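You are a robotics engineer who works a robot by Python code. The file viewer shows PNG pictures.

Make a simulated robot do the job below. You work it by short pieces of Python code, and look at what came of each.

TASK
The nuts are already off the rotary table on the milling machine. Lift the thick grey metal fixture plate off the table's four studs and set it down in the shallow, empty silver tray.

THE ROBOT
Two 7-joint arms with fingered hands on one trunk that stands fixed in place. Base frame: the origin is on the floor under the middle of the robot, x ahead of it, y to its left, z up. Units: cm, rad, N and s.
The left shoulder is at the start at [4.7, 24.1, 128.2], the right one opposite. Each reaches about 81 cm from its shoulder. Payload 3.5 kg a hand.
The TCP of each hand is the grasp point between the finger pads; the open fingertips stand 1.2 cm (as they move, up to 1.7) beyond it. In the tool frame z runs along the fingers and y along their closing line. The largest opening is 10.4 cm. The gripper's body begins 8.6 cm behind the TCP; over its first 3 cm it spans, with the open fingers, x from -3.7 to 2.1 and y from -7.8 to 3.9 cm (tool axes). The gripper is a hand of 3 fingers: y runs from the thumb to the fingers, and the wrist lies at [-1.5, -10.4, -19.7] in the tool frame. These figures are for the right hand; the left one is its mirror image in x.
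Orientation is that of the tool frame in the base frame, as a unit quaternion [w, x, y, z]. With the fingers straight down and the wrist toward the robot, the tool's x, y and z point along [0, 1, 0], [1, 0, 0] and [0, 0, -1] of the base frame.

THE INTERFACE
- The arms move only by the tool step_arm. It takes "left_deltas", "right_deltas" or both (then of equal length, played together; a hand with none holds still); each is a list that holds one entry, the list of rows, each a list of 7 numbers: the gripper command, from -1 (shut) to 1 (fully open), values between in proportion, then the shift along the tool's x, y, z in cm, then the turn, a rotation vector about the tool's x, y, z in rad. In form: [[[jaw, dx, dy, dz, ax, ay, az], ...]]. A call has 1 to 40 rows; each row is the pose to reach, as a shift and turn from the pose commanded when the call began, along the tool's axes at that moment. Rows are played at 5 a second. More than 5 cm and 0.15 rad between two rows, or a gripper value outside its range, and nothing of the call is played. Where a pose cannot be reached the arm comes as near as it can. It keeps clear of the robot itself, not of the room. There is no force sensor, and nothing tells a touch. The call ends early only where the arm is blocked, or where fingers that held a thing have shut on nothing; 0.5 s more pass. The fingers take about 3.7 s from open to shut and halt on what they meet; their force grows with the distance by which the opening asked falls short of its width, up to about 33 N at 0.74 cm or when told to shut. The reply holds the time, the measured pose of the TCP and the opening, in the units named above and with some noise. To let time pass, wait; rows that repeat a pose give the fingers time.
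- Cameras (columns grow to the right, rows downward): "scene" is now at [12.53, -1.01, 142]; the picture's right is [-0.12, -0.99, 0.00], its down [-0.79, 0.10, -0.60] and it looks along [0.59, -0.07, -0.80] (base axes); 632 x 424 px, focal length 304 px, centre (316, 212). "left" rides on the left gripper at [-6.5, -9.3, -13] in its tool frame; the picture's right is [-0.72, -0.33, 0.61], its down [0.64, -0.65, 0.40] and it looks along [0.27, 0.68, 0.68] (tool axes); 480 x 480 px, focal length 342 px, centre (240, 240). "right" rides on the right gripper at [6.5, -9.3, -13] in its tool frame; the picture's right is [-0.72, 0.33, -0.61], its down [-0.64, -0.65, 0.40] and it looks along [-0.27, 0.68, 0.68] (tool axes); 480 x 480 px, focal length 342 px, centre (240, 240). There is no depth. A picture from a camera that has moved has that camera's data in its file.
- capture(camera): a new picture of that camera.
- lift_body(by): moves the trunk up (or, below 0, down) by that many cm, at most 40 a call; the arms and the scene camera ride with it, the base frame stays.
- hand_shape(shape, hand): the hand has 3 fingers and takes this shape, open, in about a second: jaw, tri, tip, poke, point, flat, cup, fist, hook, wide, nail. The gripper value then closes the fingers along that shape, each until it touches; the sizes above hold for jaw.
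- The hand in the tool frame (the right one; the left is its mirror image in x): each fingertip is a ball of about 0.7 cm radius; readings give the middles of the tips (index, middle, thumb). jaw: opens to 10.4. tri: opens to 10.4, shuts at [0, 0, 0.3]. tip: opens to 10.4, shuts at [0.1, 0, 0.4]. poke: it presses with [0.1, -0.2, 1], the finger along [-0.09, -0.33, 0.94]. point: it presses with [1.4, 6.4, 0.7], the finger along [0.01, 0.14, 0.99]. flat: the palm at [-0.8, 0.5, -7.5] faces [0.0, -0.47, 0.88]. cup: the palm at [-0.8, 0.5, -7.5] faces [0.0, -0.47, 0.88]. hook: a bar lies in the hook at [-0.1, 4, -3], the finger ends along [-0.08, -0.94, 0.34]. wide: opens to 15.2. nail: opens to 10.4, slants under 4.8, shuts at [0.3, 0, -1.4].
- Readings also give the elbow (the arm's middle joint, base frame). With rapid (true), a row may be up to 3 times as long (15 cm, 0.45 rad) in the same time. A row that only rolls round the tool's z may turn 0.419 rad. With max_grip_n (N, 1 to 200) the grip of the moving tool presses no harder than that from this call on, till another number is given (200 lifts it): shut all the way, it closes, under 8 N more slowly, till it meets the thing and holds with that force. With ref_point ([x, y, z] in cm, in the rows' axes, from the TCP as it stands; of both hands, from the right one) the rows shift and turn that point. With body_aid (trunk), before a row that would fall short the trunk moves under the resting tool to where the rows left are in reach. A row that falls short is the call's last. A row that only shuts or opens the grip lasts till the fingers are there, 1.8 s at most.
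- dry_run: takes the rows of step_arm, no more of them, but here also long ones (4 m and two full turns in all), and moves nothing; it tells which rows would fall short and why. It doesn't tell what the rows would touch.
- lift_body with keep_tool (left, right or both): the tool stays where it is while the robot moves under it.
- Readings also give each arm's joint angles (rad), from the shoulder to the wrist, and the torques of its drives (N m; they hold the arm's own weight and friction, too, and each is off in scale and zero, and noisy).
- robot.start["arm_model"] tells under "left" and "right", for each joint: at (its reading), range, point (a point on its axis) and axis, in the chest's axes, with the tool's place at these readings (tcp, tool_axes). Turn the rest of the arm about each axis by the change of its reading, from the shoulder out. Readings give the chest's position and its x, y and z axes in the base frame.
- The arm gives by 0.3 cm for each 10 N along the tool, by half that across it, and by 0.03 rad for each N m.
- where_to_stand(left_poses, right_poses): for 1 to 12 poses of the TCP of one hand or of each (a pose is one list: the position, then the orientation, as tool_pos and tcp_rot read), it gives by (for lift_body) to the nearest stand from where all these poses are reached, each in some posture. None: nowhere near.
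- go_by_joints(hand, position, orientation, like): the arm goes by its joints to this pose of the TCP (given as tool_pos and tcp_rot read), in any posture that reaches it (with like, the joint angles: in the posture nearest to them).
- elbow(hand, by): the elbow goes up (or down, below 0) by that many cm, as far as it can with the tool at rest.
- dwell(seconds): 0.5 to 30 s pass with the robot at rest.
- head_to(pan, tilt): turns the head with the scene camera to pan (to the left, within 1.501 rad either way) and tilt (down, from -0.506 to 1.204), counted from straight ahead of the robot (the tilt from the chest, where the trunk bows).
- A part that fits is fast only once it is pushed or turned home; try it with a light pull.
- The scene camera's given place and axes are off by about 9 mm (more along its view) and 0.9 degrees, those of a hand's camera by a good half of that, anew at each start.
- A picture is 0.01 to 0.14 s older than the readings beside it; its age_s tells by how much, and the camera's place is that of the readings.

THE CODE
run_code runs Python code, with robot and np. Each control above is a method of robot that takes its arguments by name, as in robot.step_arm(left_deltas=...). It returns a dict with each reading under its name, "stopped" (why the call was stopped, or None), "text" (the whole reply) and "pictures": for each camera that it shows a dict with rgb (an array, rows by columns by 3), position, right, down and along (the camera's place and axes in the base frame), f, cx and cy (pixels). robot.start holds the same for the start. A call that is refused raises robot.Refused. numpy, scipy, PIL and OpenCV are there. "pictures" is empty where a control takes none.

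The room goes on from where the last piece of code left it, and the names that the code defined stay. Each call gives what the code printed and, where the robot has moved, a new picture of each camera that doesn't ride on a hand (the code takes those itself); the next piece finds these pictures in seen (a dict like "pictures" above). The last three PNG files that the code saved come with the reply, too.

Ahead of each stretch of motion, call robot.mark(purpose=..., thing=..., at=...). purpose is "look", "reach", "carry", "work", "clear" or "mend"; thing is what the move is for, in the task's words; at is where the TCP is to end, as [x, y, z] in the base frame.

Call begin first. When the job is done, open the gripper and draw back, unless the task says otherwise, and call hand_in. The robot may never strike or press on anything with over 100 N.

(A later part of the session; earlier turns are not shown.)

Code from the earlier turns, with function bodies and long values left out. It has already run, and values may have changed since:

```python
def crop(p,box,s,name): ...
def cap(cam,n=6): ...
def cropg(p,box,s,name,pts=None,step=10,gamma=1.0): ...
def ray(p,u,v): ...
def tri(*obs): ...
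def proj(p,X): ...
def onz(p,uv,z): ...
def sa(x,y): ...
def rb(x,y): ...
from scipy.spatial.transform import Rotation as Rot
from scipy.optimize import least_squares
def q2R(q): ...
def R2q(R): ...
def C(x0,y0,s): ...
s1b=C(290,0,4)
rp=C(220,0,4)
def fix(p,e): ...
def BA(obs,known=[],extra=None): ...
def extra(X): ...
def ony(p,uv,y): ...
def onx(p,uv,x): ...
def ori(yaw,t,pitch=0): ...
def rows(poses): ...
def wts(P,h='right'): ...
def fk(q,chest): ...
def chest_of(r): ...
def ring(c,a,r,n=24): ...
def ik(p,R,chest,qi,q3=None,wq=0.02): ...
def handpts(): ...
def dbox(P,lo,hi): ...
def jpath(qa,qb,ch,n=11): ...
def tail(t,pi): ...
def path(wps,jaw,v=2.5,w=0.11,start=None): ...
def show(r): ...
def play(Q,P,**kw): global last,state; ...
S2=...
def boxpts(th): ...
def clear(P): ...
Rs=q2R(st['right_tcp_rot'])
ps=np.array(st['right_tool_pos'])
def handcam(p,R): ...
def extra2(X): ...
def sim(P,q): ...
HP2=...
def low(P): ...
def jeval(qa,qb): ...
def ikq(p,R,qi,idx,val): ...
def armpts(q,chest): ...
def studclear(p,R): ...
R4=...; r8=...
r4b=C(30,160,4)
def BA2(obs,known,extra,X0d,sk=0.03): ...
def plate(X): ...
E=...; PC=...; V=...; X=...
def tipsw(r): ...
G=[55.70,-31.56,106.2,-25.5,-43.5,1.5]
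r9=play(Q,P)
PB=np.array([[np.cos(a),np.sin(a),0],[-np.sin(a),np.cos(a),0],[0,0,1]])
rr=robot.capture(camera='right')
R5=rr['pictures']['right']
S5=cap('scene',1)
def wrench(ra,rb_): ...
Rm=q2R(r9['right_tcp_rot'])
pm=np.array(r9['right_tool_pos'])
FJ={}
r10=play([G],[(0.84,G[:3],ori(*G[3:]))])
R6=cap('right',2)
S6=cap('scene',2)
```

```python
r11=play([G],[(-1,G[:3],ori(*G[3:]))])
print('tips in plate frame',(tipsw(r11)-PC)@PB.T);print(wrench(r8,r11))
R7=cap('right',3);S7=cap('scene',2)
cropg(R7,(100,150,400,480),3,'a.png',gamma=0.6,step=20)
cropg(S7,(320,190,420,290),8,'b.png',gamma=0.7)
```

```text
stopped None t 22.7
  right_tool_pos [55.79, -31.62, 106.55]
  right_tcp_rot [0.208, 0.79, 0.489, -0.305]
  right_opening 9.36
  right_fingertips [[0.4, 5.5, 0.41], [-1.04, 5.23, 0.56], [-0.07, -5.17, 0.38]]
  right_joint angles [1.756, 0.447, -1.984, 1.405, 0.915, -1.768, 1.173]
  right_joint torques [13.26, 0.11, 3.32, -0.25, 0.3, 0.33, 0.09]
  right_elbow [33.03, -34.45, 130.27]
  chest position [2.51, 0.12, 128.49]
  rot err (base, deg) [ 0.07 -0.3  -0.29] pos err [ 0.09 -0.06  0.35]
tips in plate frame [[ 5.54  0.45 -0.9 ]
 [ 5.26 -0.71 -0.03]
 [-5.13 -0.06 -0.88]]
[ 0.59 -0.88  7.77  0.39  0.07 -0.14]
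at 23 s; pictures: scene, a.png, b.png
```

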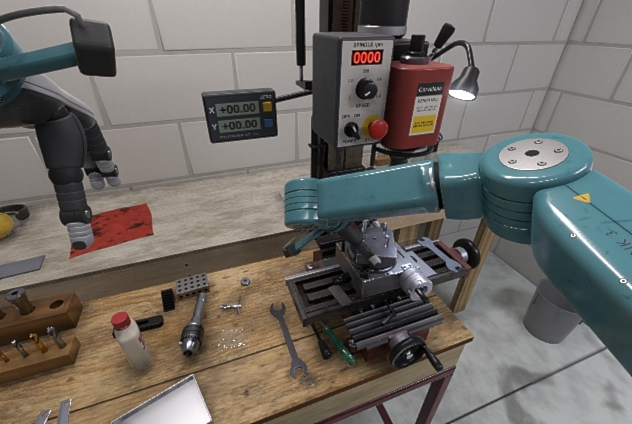

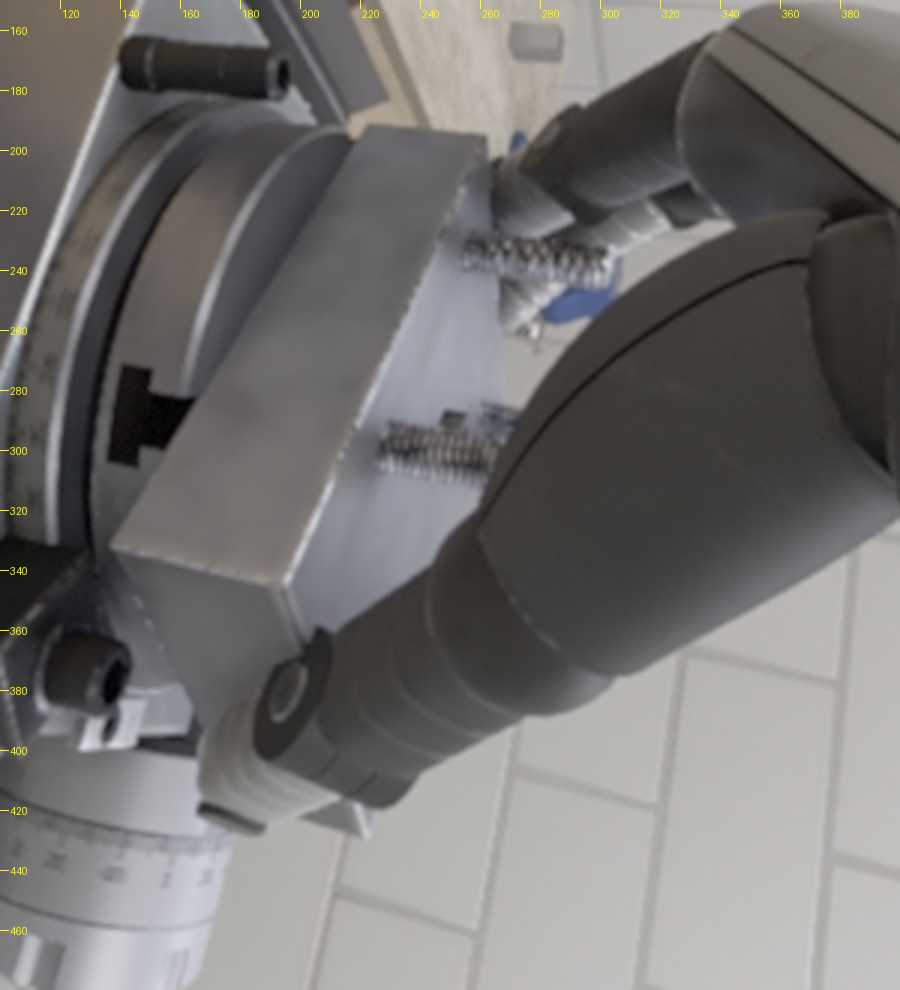

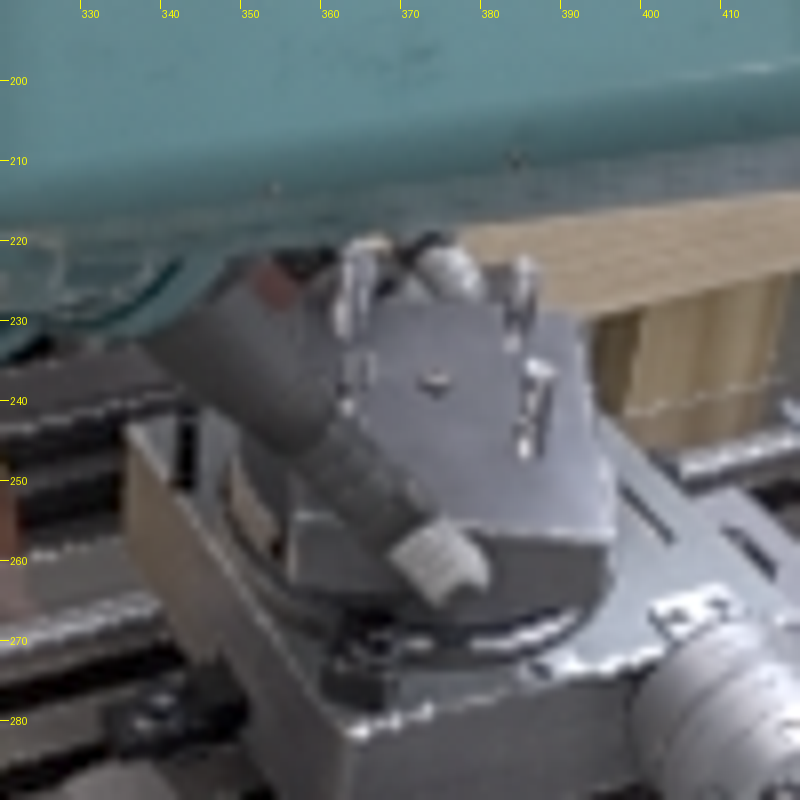

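```python
robot.mark(purpose='carry',thing='fixture plate',at=[55.75,-31.6,108.3])
Q,P=path([[55.75,-31.6,108.3,-25.7,-43.5,1.6]],-1,v=0.6)
r12=play(Q,P)
print('tips in plate frame',(tipsw(r12)-PC)@PB.T);print(wrench(r8,r12))
R8=cap('right',3);S8=cap('scene',2)
cropg(R8,(100,150,400,480),3,'a.png',gamma=0.6,step=20)
cropg(S8,(320,190,420,290),8,'b.png',gamma=0.7)
```

```text
stopped None t 24.4
  right_tool_pos [55.72, -31.78, 107.55]
  right_tcp_rot [0.211, 0.786, 0.493, -0.308]
  right_opening 9.2
  right_fingertips [[0.72, 5.34, 0.32], [-1.1, 4.79, 0.55], [0.53, -4.99, 0.39]]
  right_joint angles [1.777, 0.459, -1.979, 1.435, 0.918, -1.785, 1.155]
  right_joint torques [28.54, -0.7, 7.08, -2.81, -1.94, -1.63, -0.23]
  right_elbow [32.56, -35.2, 130.91]
  chest position [2.66, -0.17, 128.37]
  rot err (base, deg) [-0.29  0.13  0.53] pos err [-0.03 -0.18 -0.75]
tips in plate frame [[ 5.38  0.62 -0.07]
 [ 4.84 -0.87  1.01]
 [-4.94  0.14 -0.28]]
[ -2.58  -1.42 -18.38  -0.67  -0.8    0.51]
at 24 s; pictures: scene, a.png, b.png
```

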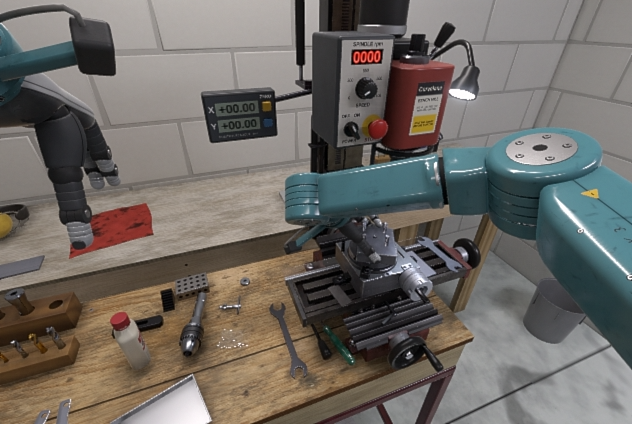

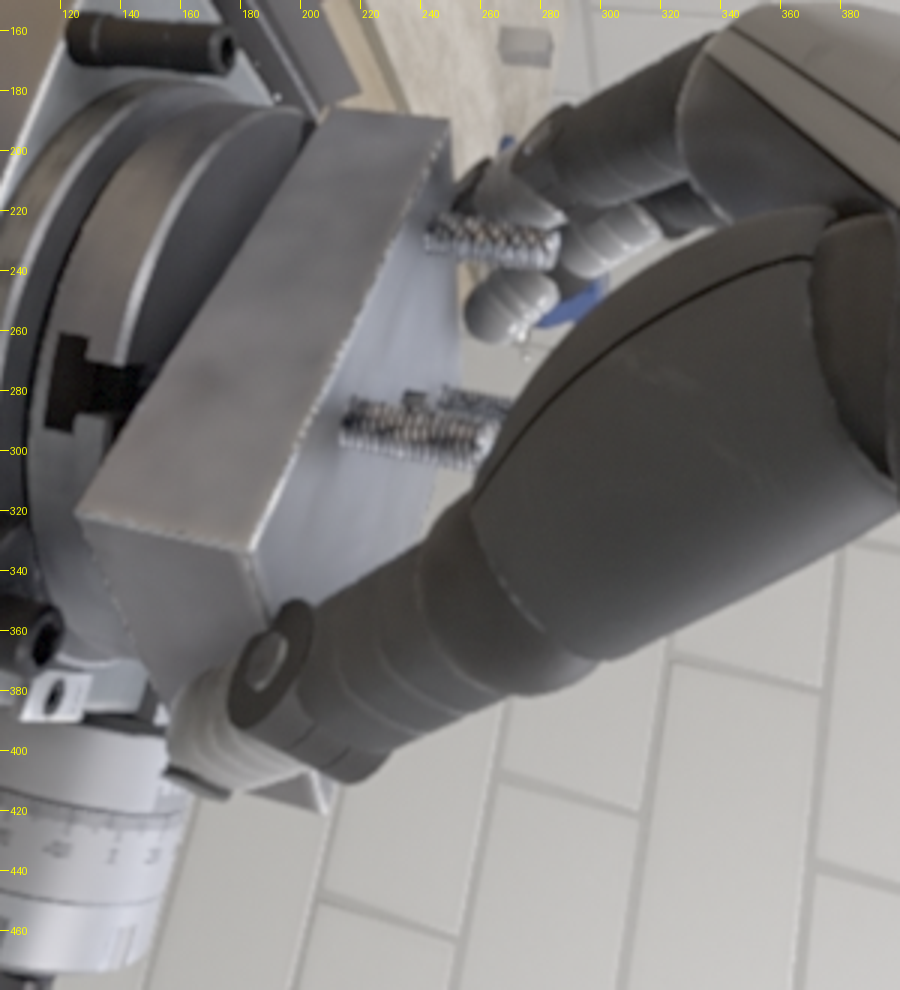

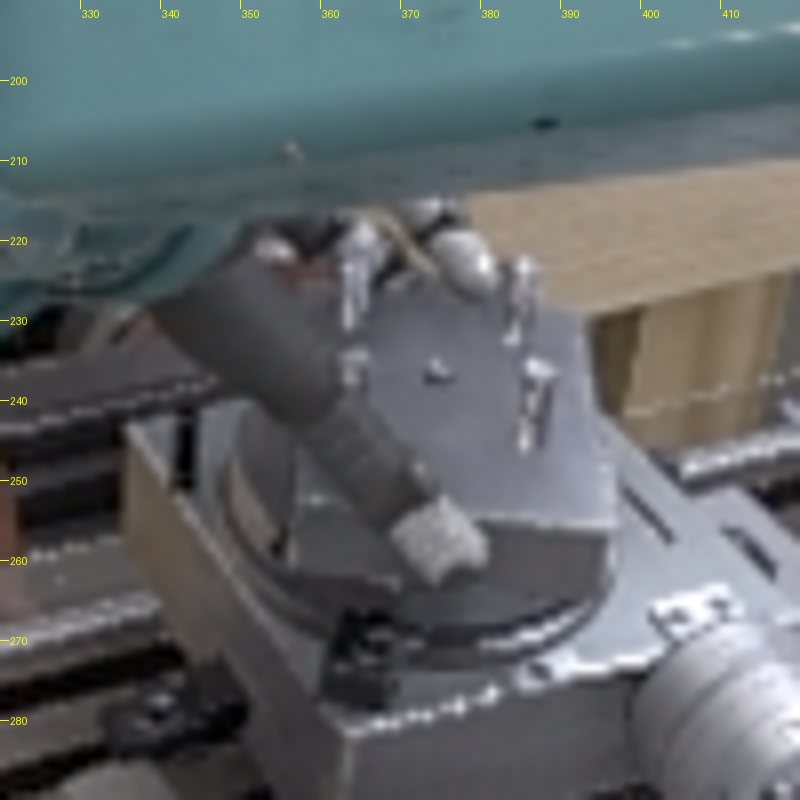

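```python
Lp,Wp,Tp=9.22,7.41,2.27
PM={'NL':(-1,1,0),'NR':(-1,-1,0),'FR':(1,-1,0),'FL':(1,1,0),'NLb':(-1,1,-1),'NRb':(-1,-1,-1),'FRb':(1,-1,-1),'FLb':(1,1,-1)}
PM={k:np.array(v)*[Lp/2,Wp/2,Tp] for k,v in PM.items()}
def pnp(cam,pts,c0,R0_):
    def f(x):
        R=R0_@Rot.from_rotvec(x[3:]).as_matrix()
        return np.concatenate([proj(cam,c0+x[:3]+R@PM[k])-uv for k,uv in pts.items()])
    s=least_squares(f,np.zeros(6));return c0+s.x[:3],np.degrees(s.x[3:]),np.abs(s.fun).max()
c3=C(100,150,3)
print(pnp(fix(R7,E['r']),{'FLb':c3(364,127),'FL':c3(485,135),'NLb':c3(112,546),'NL':c3(281,585),'NR':c3(367,836)},PC,PB.T))
print(pnp(fix(R8,E['r']),{'FLb':c3(329,110),'FL':c3(449,120),'NLb':c3(76,513),'NL':c3(249,553),'NR':c3(324,815)},PC,PB.T))
print('rail',tri((V['R3'],(150,23.5)),(V['S0'],(385.5,118))))
print('col clamp',tri((V['R4'],(348,129)),(V['R3'],(318,142)),(V['R2'],(398,135))))
print('table rim',[np.linalg.norm(onz(V['R4'],r4b(*uv),104.77)[:2]-X['ctr'][:2]).round(2) for uv in[(215,385),(250,260),(330,140),(420,78)]], (X['ctr']-PC)@PB.T)
```

```text
(array([ 55.58, -32.15, 106.84]), array([-0.04, -0.  , -0.08]), np.float64(0.4989728041043122))
(array([ 55.61, -32.02, 107.16]), array([ 1.84,  2.02, -0.44]), np.float64(0.4309287006722684))
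rail (array([ 68.7 , -24.06, 100.52]), [0.13, 0.13])
col clamp (array([ 70.66, -36.73, 114.41]), [0.05, 0.06, 0.03])
table rim [np.float64(4.97), np.float64(5.1), np.float64(5.07), np.float64(5.03)] [0.7  0.22 0.39]
at 24 s; pictures: none, as the robot has not moved
```

```python
robot.mark(purpose='mend',thing='fixture plate',at=[55.72,-31.6,106.0])
Q,P=path([[55.75,-31.6,106.9,-25.7,-43.5,1.6]],-1,v=0.7)
r13=play(Q,P)
r14=robot.hand_shape(shape='wide',hand='right');show(r14)
G2=[55.80,-31.62,106.0,-26.3,-43,0.5]
Q,P=path([G2],1,v=0.5)
jw=2*11.4/15.2-1
P=[(1+(jw-1)*(i+1)/len(P),p,R) for i,(j,p,R) in enumerate(P)]
r15=play(Q,P)
print('tips in plate frame',(tipsw(r15)-PC)@PB.T);print(wrench(r14,r15))
R9=cap('right',3);S9=cap('scene',2)
cropg(R9,(100,150,400,480),3,'a.png',gamma=0.6,step=20)
cropg(S9,(320,190,420,290),8,'b.png',gamma=0.7)
```

```text
stopped None t 25.5
  right_tool_pos [55.63, -31.57, 107.2]
  right_tcp_rot [0.216, 0.791, 0.485, -0.304]
  right_opening 9.2
  right_fingertips [[0.3, 5.34, 0.36], [-1.06, 4.72, 0.5], [-0.07, -5.14, 0.4]]
  right_joint angles [1.761, 0.447, -1.977, 1.412, 0.902, -1.784, 1.173]
  right_joint torques [16.21, -0.31, 4.31, -1.77, -0.56, 0.96, -0.18]
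  right_elbow [32.8, -34.67, 130.44]
  chest position [2.44, 0.05, 128.53]
  rot err (base, deg) [-0.68 -0.88 -0.2 ] pos err [-0.12  0.03  0.3 ]
stopped None t 26.4
  right_tool_pos [55.72, -31.55, 107.03]
  right_tcp_rot [0.209, 0.789, 0.49, -0.307]
  right_opening 14.91
  right_fingertips [[0.59, 8.03, -1.16], [-1.14, 7.98, -1.01], [0.31, -8.14, -1.29]]
  right_joint angles [1.759, 0.449, -1.972, 1.405, 0.911, -1.775, 1.154]
  right_joint torques [17.69, 0.61, 4.52, -1.36, -0.37, -0.28, 0.01]
  right_elbow [32.8, -34.67, 130.44]
  chest position [2.53, -0.03, 128.37]
  rot err (base, deg) [-0.08 -0.02  0.04] pos err [-0.03  0.05  0.13]
stopped None t 27.7
  right_tool_pos [55.86, -31.68, 105.99]
  right_tcp_rot [0.197, 0.79, 0.49, -0.31]
  right_opening 12.41
  right_fingertips [[0.56, 6.33, -0.05], [-1.06, 6.74, -0.22], [-0.03, -6.33, -0.11]]
  right_joint angles [1.752, 0.44, -1.991, 1.377, 0.937, -1.747, 1.159]
  right_joint torques [17.34, -0.22, 4.19, -1.41, -0.44, -0.42, 0.1]
  right_elbow [33.18, -34.42, 130.21]
  chest position [2.58, -0.05, 128.64]
  rot err (base, deg) [-0.07  0.12  0.09] pos err [ 0.06 -0.06 -0.01]
tips in plate frame [[ 6.44  0.83 -1.35]
 [ 6.85 -0.23 -0.12]
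 [-6.22  0.31 -1.  ]]
[-1.87 -2.18  1.53  0.69 -0.16  0.51]
at 28 s; pictures: scene, a.png, b.png
```

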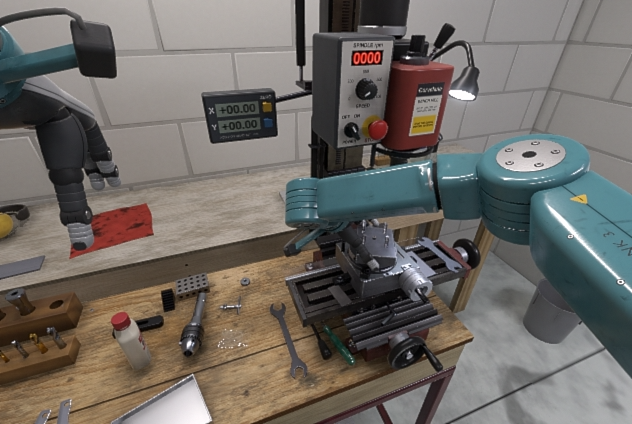

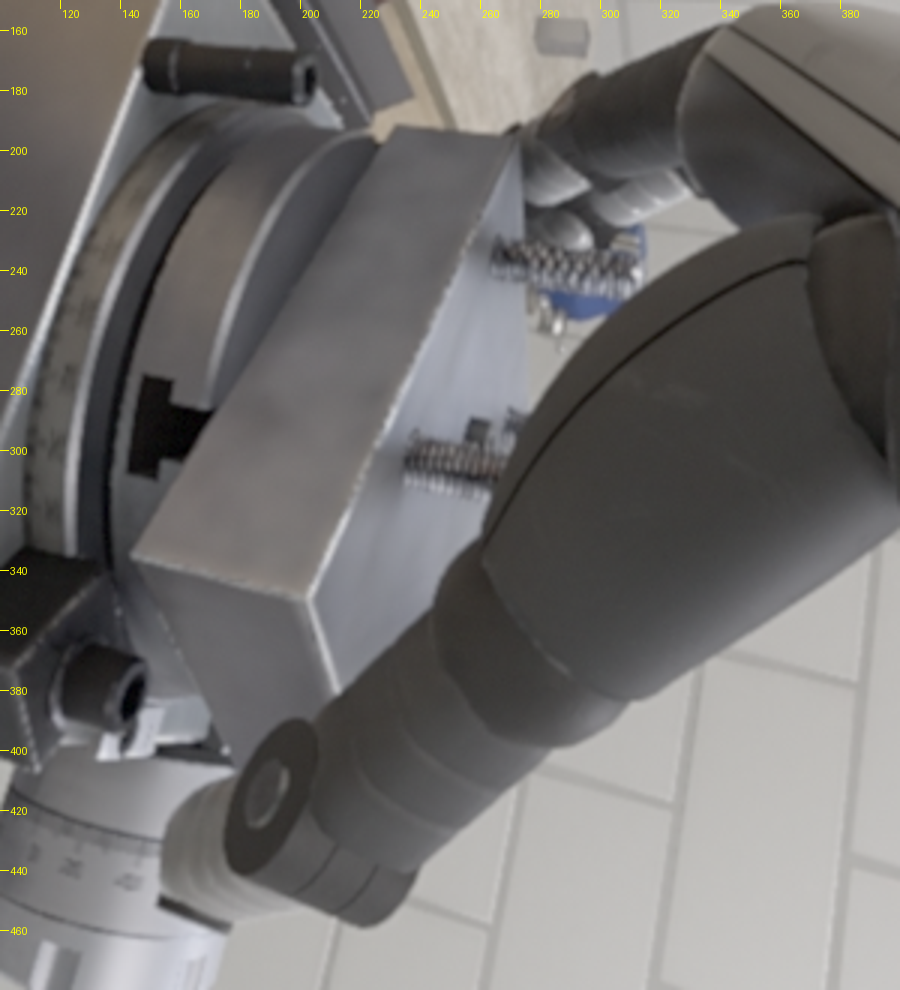

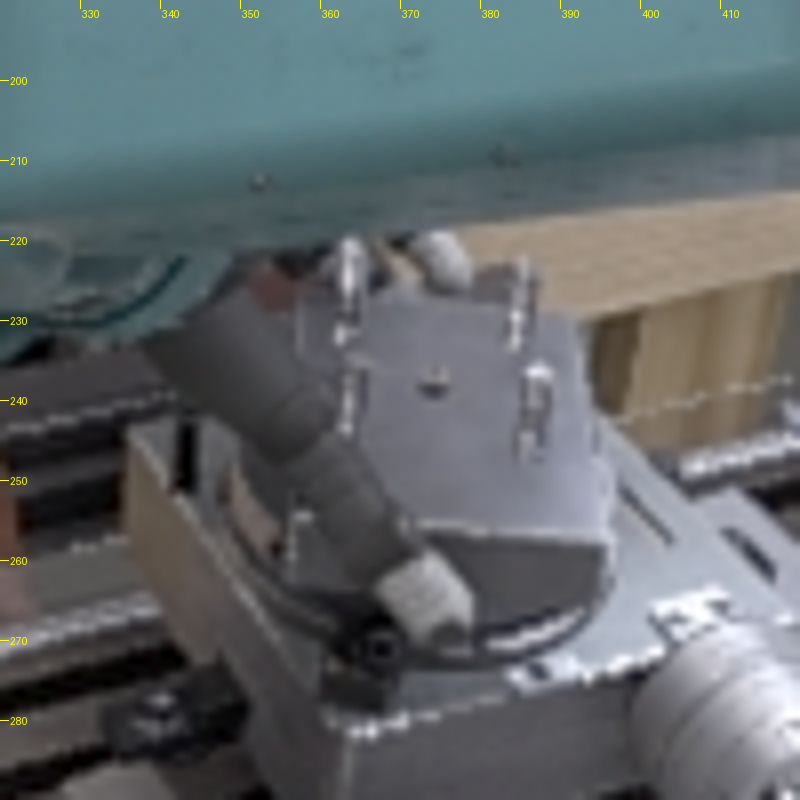

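```python
print(pnp(fix(R9,E['r']),{'FLb':c3(392,126),'FL':c3(519,137),'NLb':c3(131,552),'NL':c3(307,593)},PC,PB.T))
G3=[55.82,-31.64,105.85,-26.3,-43,0.5]
robot.mark(purpose='reach',thing='fixture plate',at=G3[:3])
r16=play([G3],[(0.3,G3[:3],ori(*G3[3:])),(-1,G3[:3],ori(*G3[3:]))])
print('tips in plate frame',(tipsw(r16)-PC)@PB.T);print(wrench(r14,r16))
R10=cap('right',3);S10=cap('scene',2)
cropg(R10,(100,150,400,480),3,'a.png',gamma=0.6,step=20)
cropg(S10,(320,190,420,290),8,'b.png',gamma=0.7)
```

```text
(array([ 55.58, -31.73, 107.17]), array([-1.32,  0.42, -1.46]), np.float64(0.7174541933474927))
stopped None t 29.7
  right_tool_pos [56.06, -31.73, 106.0]
  right_tcp_rot [0.197, 0.792, 0.489, -0.308]
  right_opening 10.01
  right_fingertips [[0.55, 5.52, 0.45], [-1.09, 4.75, 0.37], [-0.02, -5.52, 0.2]]
  right_joint angles [1.749, 0.438, -1.99, 1.368, 0.934, -1.744, 1.159]
  right_joint torques [14.69, -0.11, 3.73, 0.35, 0.56, -0.51, -0.13]
  right_elbow [32.95, -34.4, 130.44]
  chest position [2.7, -0.1, 128.59]
  rot err (base, deg) [ 0.05 -0.16 -0.07] pos err [ 0.24 -0.09  0.15]
tips in plate frame [[ 5.84  0.5  -1.69]
 [ 5.06 -0.65 -0.52]
 [-5.2   0.17 -1.24]]
[ 6.74 -1.61  3.44  0.38  0.45 -0.51]
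at 30 s; pictures: scene, a.png, b.png
```

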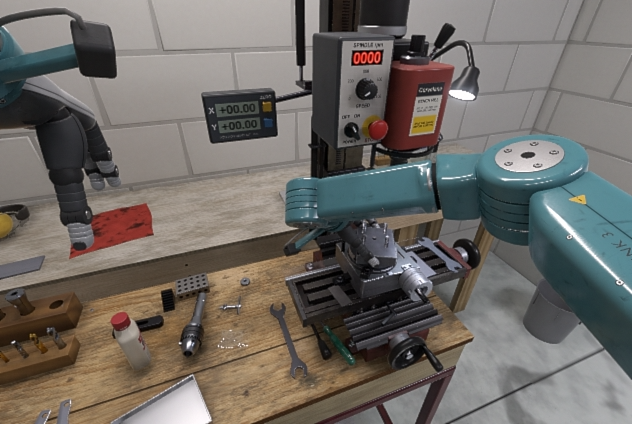

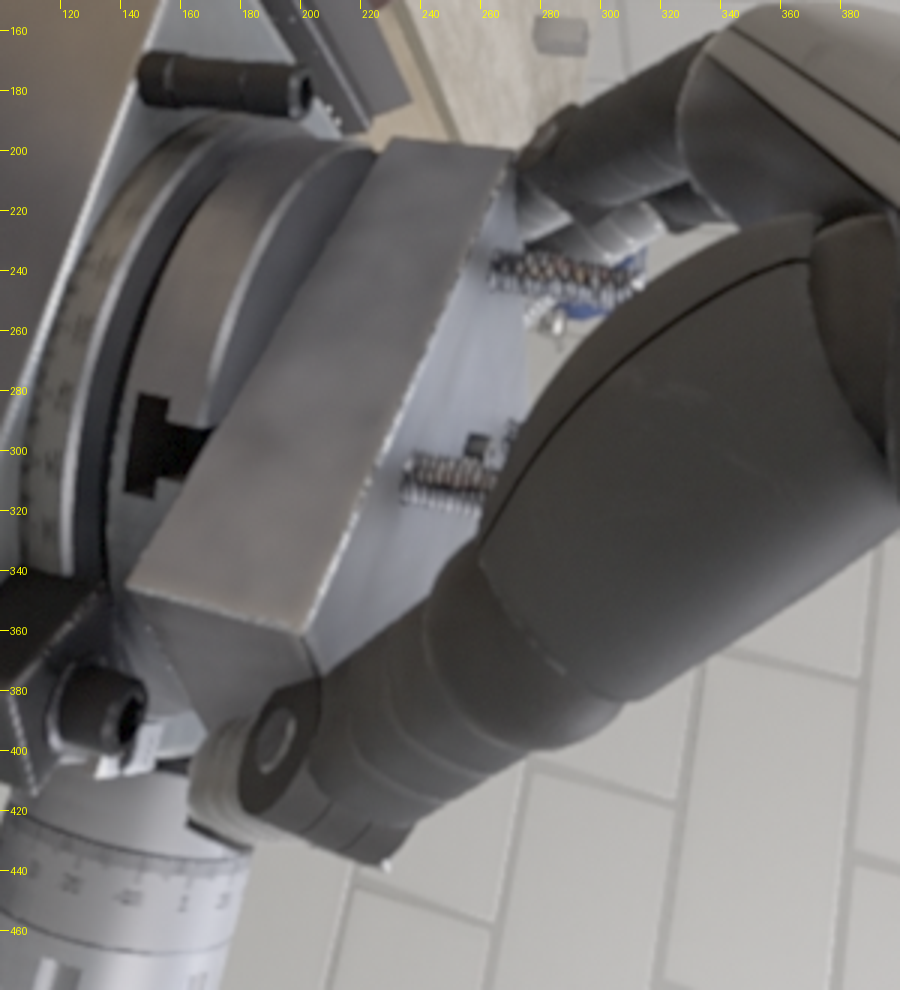

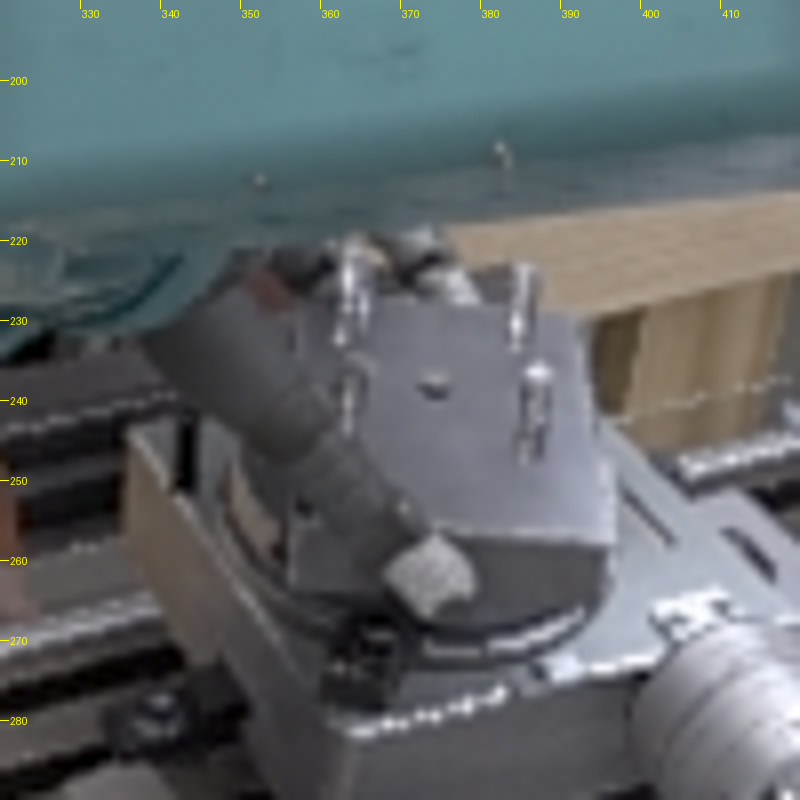

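```python
print(pnp(fix(R10,E['r']),{'FLb':c3(392,138),'FL':c3(515,149),'NLb':c3(127,585),'NL':c3(301,629),'NR':c3(389,872)},PC,PB.T))
robot.mark(purpose='carry',thing='fixture plate',at=[56.1,-31.7,108.0])
Q,P=path([[56.08,-31.72,106.4,-26.3,-43,0.5],[56.12,-31.7,108.0,-26.3,-43,0.5]],-1,v=0.6)
r17=play(Q,P)
print('tips in plate frame',(tipsw(r17)-PC)@PB.T);print(wrench(r14,r17))
R11=cap('right',3);S11=cap('scene',2)
cropg(R11,(100,150,400,480),3,'a.png',gamma=0.6,step=20)
cropg(S11,(320,190,420,290),8,'b.png',gamma=0.7)
```

```text
(array([ 55.55, -31.99, 107.02]), array([-0.12, -0.2 , -0.09]), np.float64(0.5320982244465995))
stopped None t 31.0
  right_tool_pos [56.05, -31.81, 107.73]
  right_tcp_rot [0.197, 0.79, 0.491, -0.309]
  right_opening 8.9
  right_fingertips [[0.63, 5.23, 0.46], [-0.93, 4.78, 0.51], [0.19, -5.46, 0.18]]
  right_joint angles [1.778, 0.452, -1.976, 1.384, 0.944, -1.761, 1.127]
  right_joint torques [21.93, 1.38, 4.49, -2.25, -0.91, -1.46, -0.11]
  right_elbow [32.85, -34.95, 131.37]
  chest position [2.68, -0.07, 128.58]
  rot err (base, deg) [0.02 0.05 0.2 ] pos err [-0.07 -0.11 -0.27]
tips in plate frame [[ 5.57  0.5  -0.04]
 [ 5.13 -0.68  0.99]
 [-5.12  0.24  0.38]]
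[ 1.99  1.94 -7.19 -0.19 -0.04  0.11]
at 31 s; pictures: scene, a.png, b.png
```

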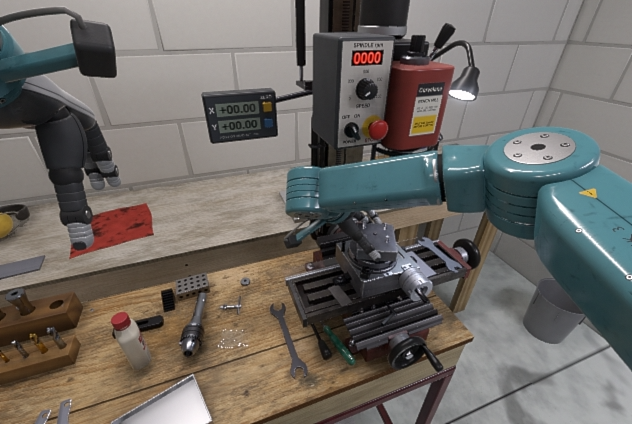

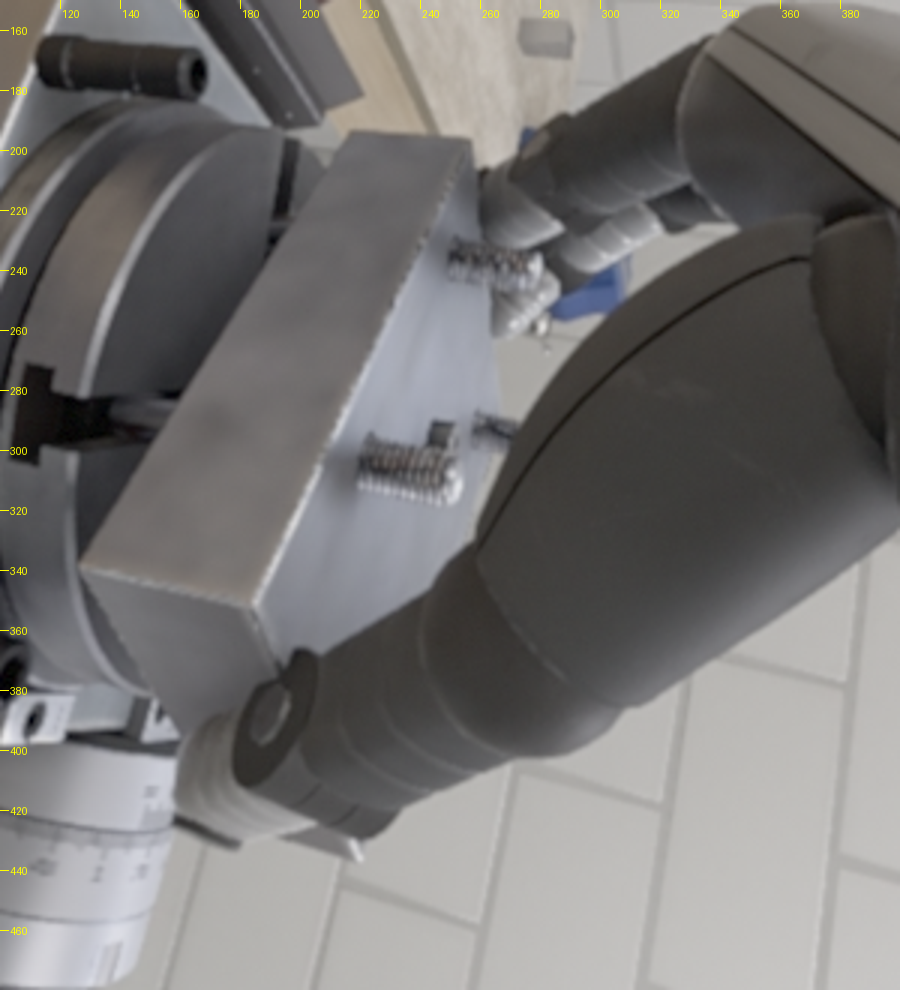

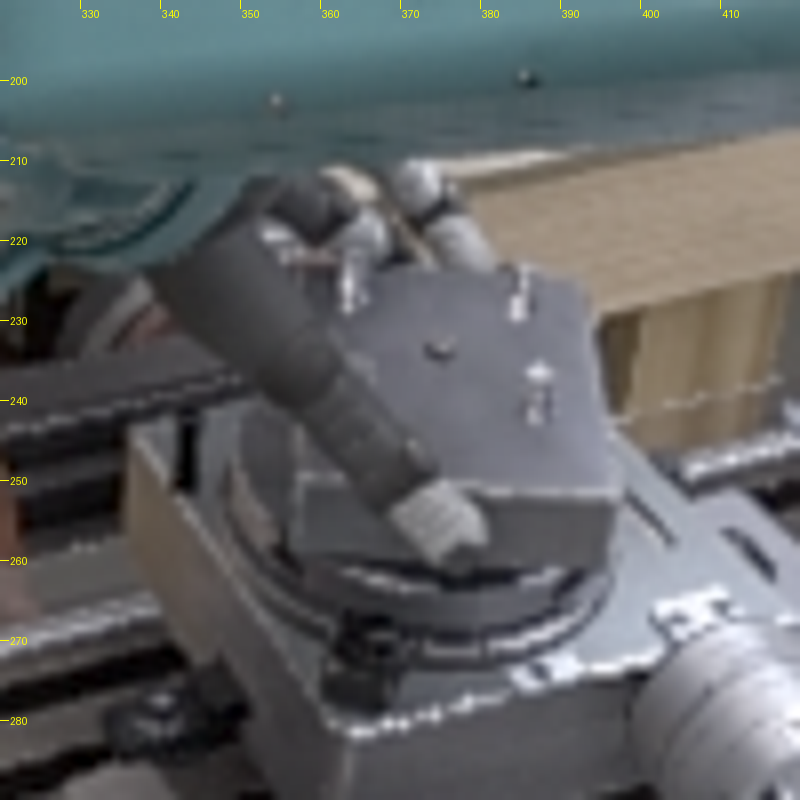

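```python
c11,a11,e=pnp(fix(R11,E['r']),{'FLb':c3(349,129),'FL':c3(471,139),'NLb':c3(80,566),'NL':c3(253,608),'NR':c3(361,863)},PC,PB.T);print(c11,a11,e)
Rp=PB.T@Rot.from_rotvec(np.radians(a11)).as_matrix()
print('tips rel plate',(tipsw(r17)-c11)@Rp)
cropg(R11,(230,170,330,290),8,'a.png',gamma=0.6,pts=proj(fix(R11,E['r']),tipsw(r17)))
cropg(R10,(230,170,330,290),8,'b.png',gamma=0.6,pts=proj(fix(R10,E['r']),tipsw(r16)))
R11b=cap('right',3);print(np.abs(R11b['rgb']-R11['rgb'])[180:430,120:270].mean())
```

```text
[ 55.59 -31.8  108.14] [-1.16  1.6  -0.33] 0.42484156239260074
tips rel plate [[ 5.67  0.46 -0.97]
 [ 5.21 -0.74  0.02]
 [-5.02  0.13 -0.85]]
0.9046577777777779
at 31 s; pictures: a.png, b.png
```

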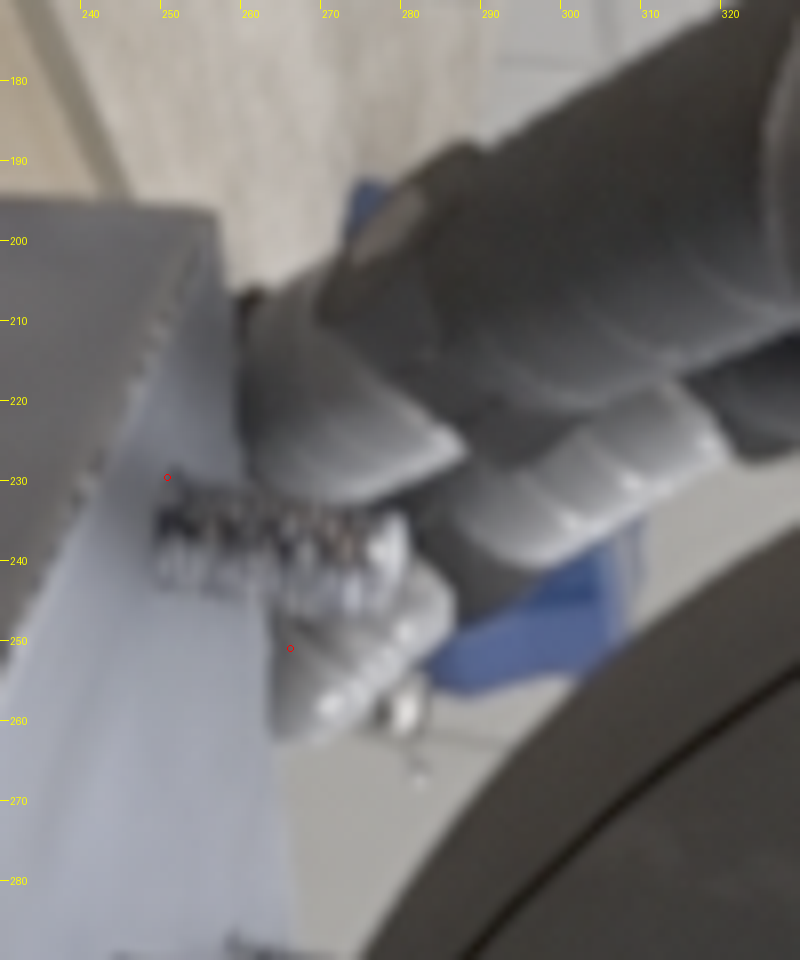

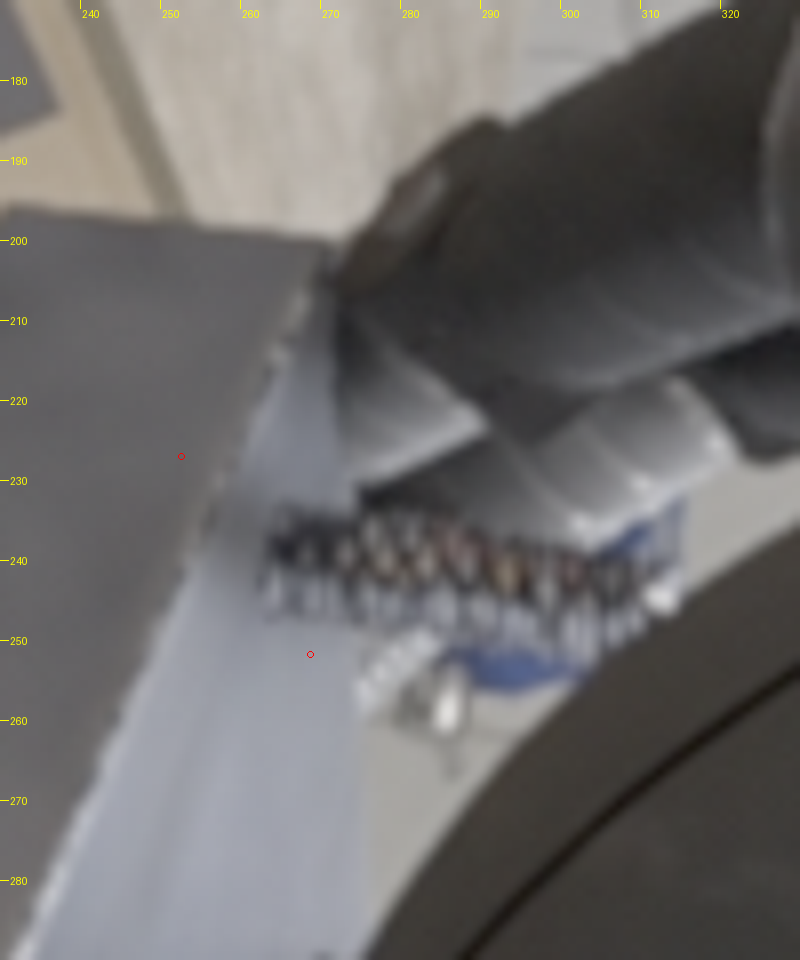

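```python
import cv2
ch=chest_of(r17);qa=np.array(r17['right_joint angles'])
q,e=ik(np.array([56.05,-31.8,111.9]),ori(-26.1,-42.5,2.1),ch,qa,wq=0.1);print('top',q,clear(armpts(q,ch)))
ref_uv={'FLb':c3(349,129),'FL':c3(471,139),'NLb':c3(80,566),'NL':c3(253,608),'NR':c3(361,863)}
Q,P=path([[56.15,-31.72,110.2,-26.1,-42.5,2.1]],-1,v=0.6)
r18=play(Q,P)
print(wrench(r14,r18))
R12=cap('right',3);S12=cap('scene',2)
cropg(R12,(100,150,400,480),3,'a.png',gamma=0.6,step=20,pts=list(ref_uv.values()))
cropg(S12,(270,100,430,290),5,'b.png',gamma=0.7,step=20)
```

```text
top [ 1.86  0.47 -1.95  1.43  0.96 -1.81  1.11] [0.7  0.6  3.57 1.8 ]
stopped None t 32.5
  right_tool_pos [56.18, -31.82, 110.1]
  right_tcp_rot [0.205, 0.794, 0.486, -0.301]
  right_opening 8.92
  right_fingertips [[0.63, 5.23, 0.46], [-0.93, 4.78, 0.51], [0.16, -5.5, 0.16]]
  right_joint angles [1.817, 0.463, -1.957, 1.41, 0.942, -1.794, 1.124]
  right_joint torques [20.96, 0.03, 5.19, -1.88, -0.9, -0.56, -0.06]
  right_elbow [32.9, -35.28, 132.45]
  chest position [2.66, -0.1, 128.58]
  rot err (base, deg) [-0.08  0.27 -0.23] pos err [ 0.03 -0.1  -0.1 ]
[-1.66 -0.81 -5.   -0.06 -0.26  0.23]
at 32 s; pictures: scene, a.png, b.png
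```

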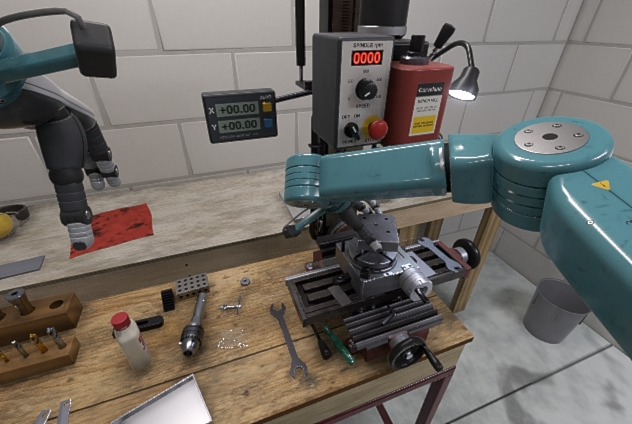

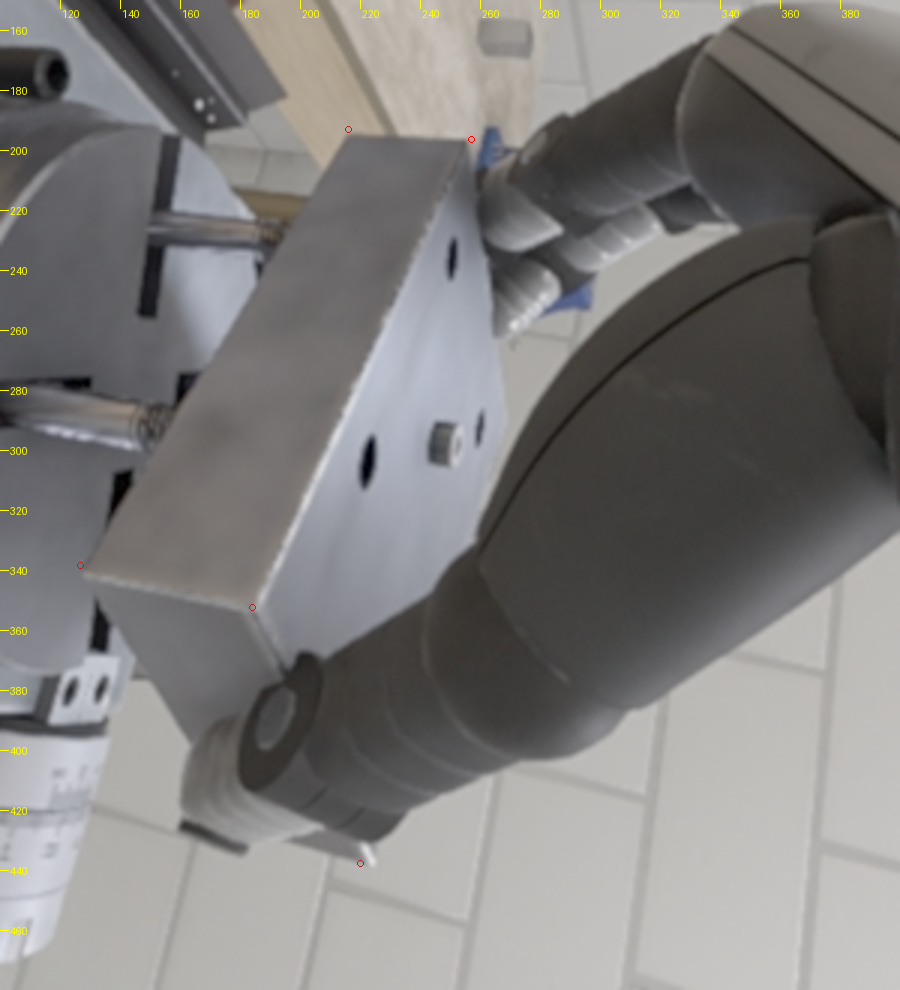

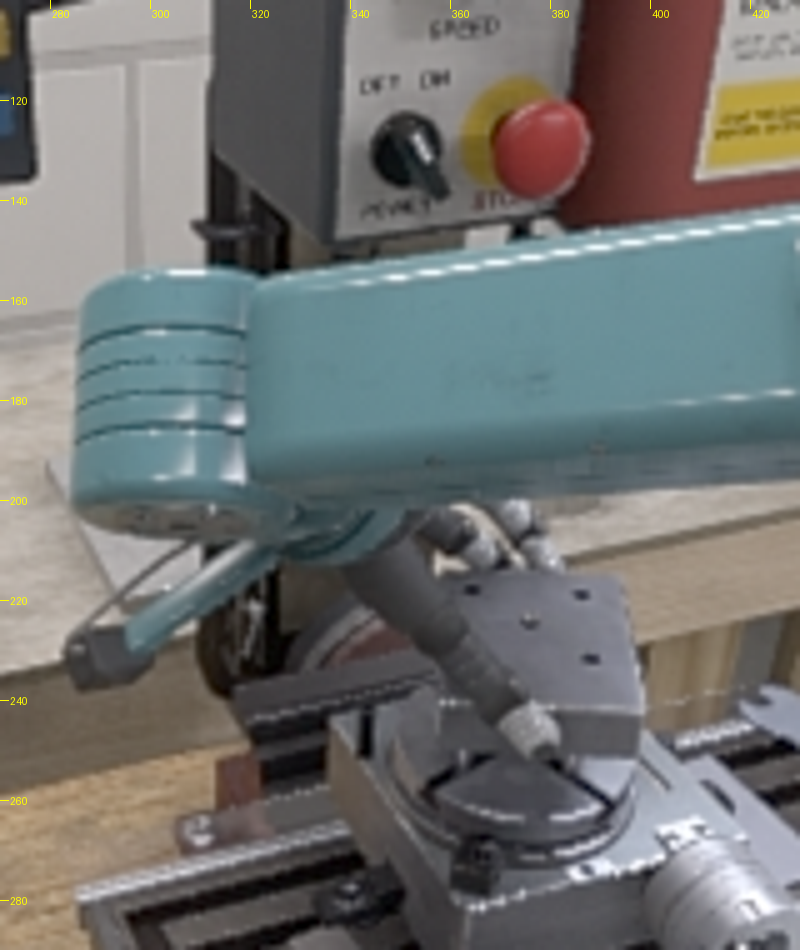

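```python
ref_uv={'FLb':c3(347,135),'FL':c3(470,141),'NLb':c3(83,574),'NL':c3(257,610),'NR':c3(374,866)}
c12,a12,e=pnp(fix(R12,E['r']),ref_uv,PC,PB.T);print(c12,a12,e)
Rp=PB.T@Rot.from_rotvec(np.radians(a12)).as_matrix()
print('tips rel plate',(tipsw(r18)-c12)@Rp)
Rm=q2R(r18['right_tcp_rot']);pm=np.array(r18['right_tool_pos'])
inh=(Rm.T@(c12-pm),Rm.T@Rp)
ch=chest_of(r18);qa=np.array(r18['right_joint angles']);print('fk err',fk(qa,ch)[0]-pm)
ST=np.array([X[k] for k in('sNLtop','sFLtop','sFRtop','sNRtop')])
def studgap(p,R):
    c=p+R@inh[0];Rq=R@inh[1];L_=(ST-c)@Rq
    return np.where((np.abs(L_[:,0])<Lp/2+.5)&(np.abs(L_[:,1])<Wp/2+.5),-L_[:,2]-Tp,9)
print('now',studgap(pm,Rm),clear(armpts(qa,ch)))
for w in ([56.18,-31.82,111.8,-26.1,-42.5,2.1],[56.18,-31.82,111.9,-24.5,-42.5,3.1],[56.18,-31.82,112.0,-24.5,-43.5,3.1],[56.18,-31.82,112.3,-20,-42.5,3.1],[56,-31.5,112.4,-15,-42,3]):
    q,e=ik(np.array(w[:3]),ori(*w[3:]),ch,qa,wq=0.1);A_=armpts(q,ch)
    i=np.argmin(np.linalg.norm(np.maximum(0,np.maximum(np.array([52.7,-28.6,129.1])-A_,A_-np.array([65,-20.6,147]))),axis=1))
    print(w,studgap(np.array(w[:3]),ori(*w[3:])),clear(A_),A_[i],i-len(HP2))
print('knob tail',tri((V['S1'],s1b(275,548)),(V['R0'],rp(535,345))),'knob head',tri((V['S1'],s1b(251,492)),(V['R0'],rp(609,160))))
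```

```text
[ 55.63 -31.86 110.43] [-2.02  0.47 -0.36] 0.3492869008611592
tips rel plate [[ 5.73  0.54 -0.86]
 [ 5.26 -0.68  0.1 ]
 [-5.01  0.24 -0.77]]
fk err [ 0.   -0.11 -0.02]
now [-1.37 -1.42 -1.26 -1.22] [1.48 1.1  3.35 2.42]
[56.18, -31.82, 111.8, -26.1, -42.5, 2.1] [0.33 0.3  0.44 0.46] [0.64 0.52 3.49 1.9 ] [ 52.53 -19.99 129.14] 63
[56.18, -31.82, 111.9, -24.5, -42.5, 3.1] [0.39 0.44 0.58 0.52] [0.97 1.04 3.83 1.82] [ 51.95 -19.98 129.06] 63
[56.18, -31.82, 112.0, -24.5, -43.5, 3.1] [0.46 0.51 0.73 0.66] [1.08 0.94 3.81 1.97] [ 52.08 -19.73 128.96] 63
[56.18, -31.82, 112.3, -20, -42.5, 3.1] [0.79 0.85 0.99 0.91] [0.94 1.72 4.1  1.83] [ 51.91 -20.17 128.83] 34
[56, -31.5, 112.4, -15, -42, 3] [0.92 0.98 1.07 1.  ] [1.49 1.88 4.62 1.89] [ 51.59 -19.83 128.47] -119
knob tail (array([ 51.8 , -23.87, 130.77]), [0.06, 0.06]) knob head (array([ 51.49, -22.57, 132.97]), [0.08, 0.08])
at 32 s; pictures: none, as the robot has not moved
```

```python
robot.mark(purpose='carry',thing='fixture plate',at=[56.12,-31.72,112.1])
Q,P=path([[56.14,-31.72,111.5,-25.7,-42.5,2.8],[56.12,-31.72,112.1,-24.3,-42.7,3.1]],-1,v=0.6)
r19=play(Q,P)
print(wrench(r14,r19))
Rm=q2R(r19['right_tcp_rot']);pm=np.array(r19['right_tool_pos'])
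ch=chest_of(r19);qa=np.array(r19['right_joint angles']);print(studgap(pm,Rm),clear(armpts(qa,ch)))
R13=cap('right',3);S13=cap('scene',2)
cropg(R13,(100,150,400,480),3,'a.png',gamma=0.6,step=20,pts=list(ref_uv.values()))
cropg(S13,(270,100,430,290),5,'b.png',gamma=0.7,step=20)
```

```text
stopped None t 33.9
  right_tool_pos [56.18, -31.65, 112.11]
  right_tcp_rot [0.218, 0.787, 0.497, -0.293]
  right_opening 8.92
  right_fingertips [[0.63, 5.23, 0.46], [-0.93, 4.78, 0.51], [0.07, -5.5, 0.28]]
  right_joint angles [1.855, 0.482, -1.946, 1.461, 0.93, -1.81, 1.103]
  right_joint torques [20.49, -0.06, 5.25, -1.88, -0.81, -0.8, -0.07]
  right_elbow [32.04, -35.82, 133.47]
  chest position [2.67, -0.11, 128.58]
  rot err (base, deg) [-0.01  0.14  0.01] pos err [0.06 0.07 0.01]
[-1.56 -1.65 -4.9   0.16 -0.39  0.49]
[0.6  0.64 0.81 0.75] [1.01 1.02 3.84 1.85]
at 34 s; pictures: scene, a.png, b.png
```

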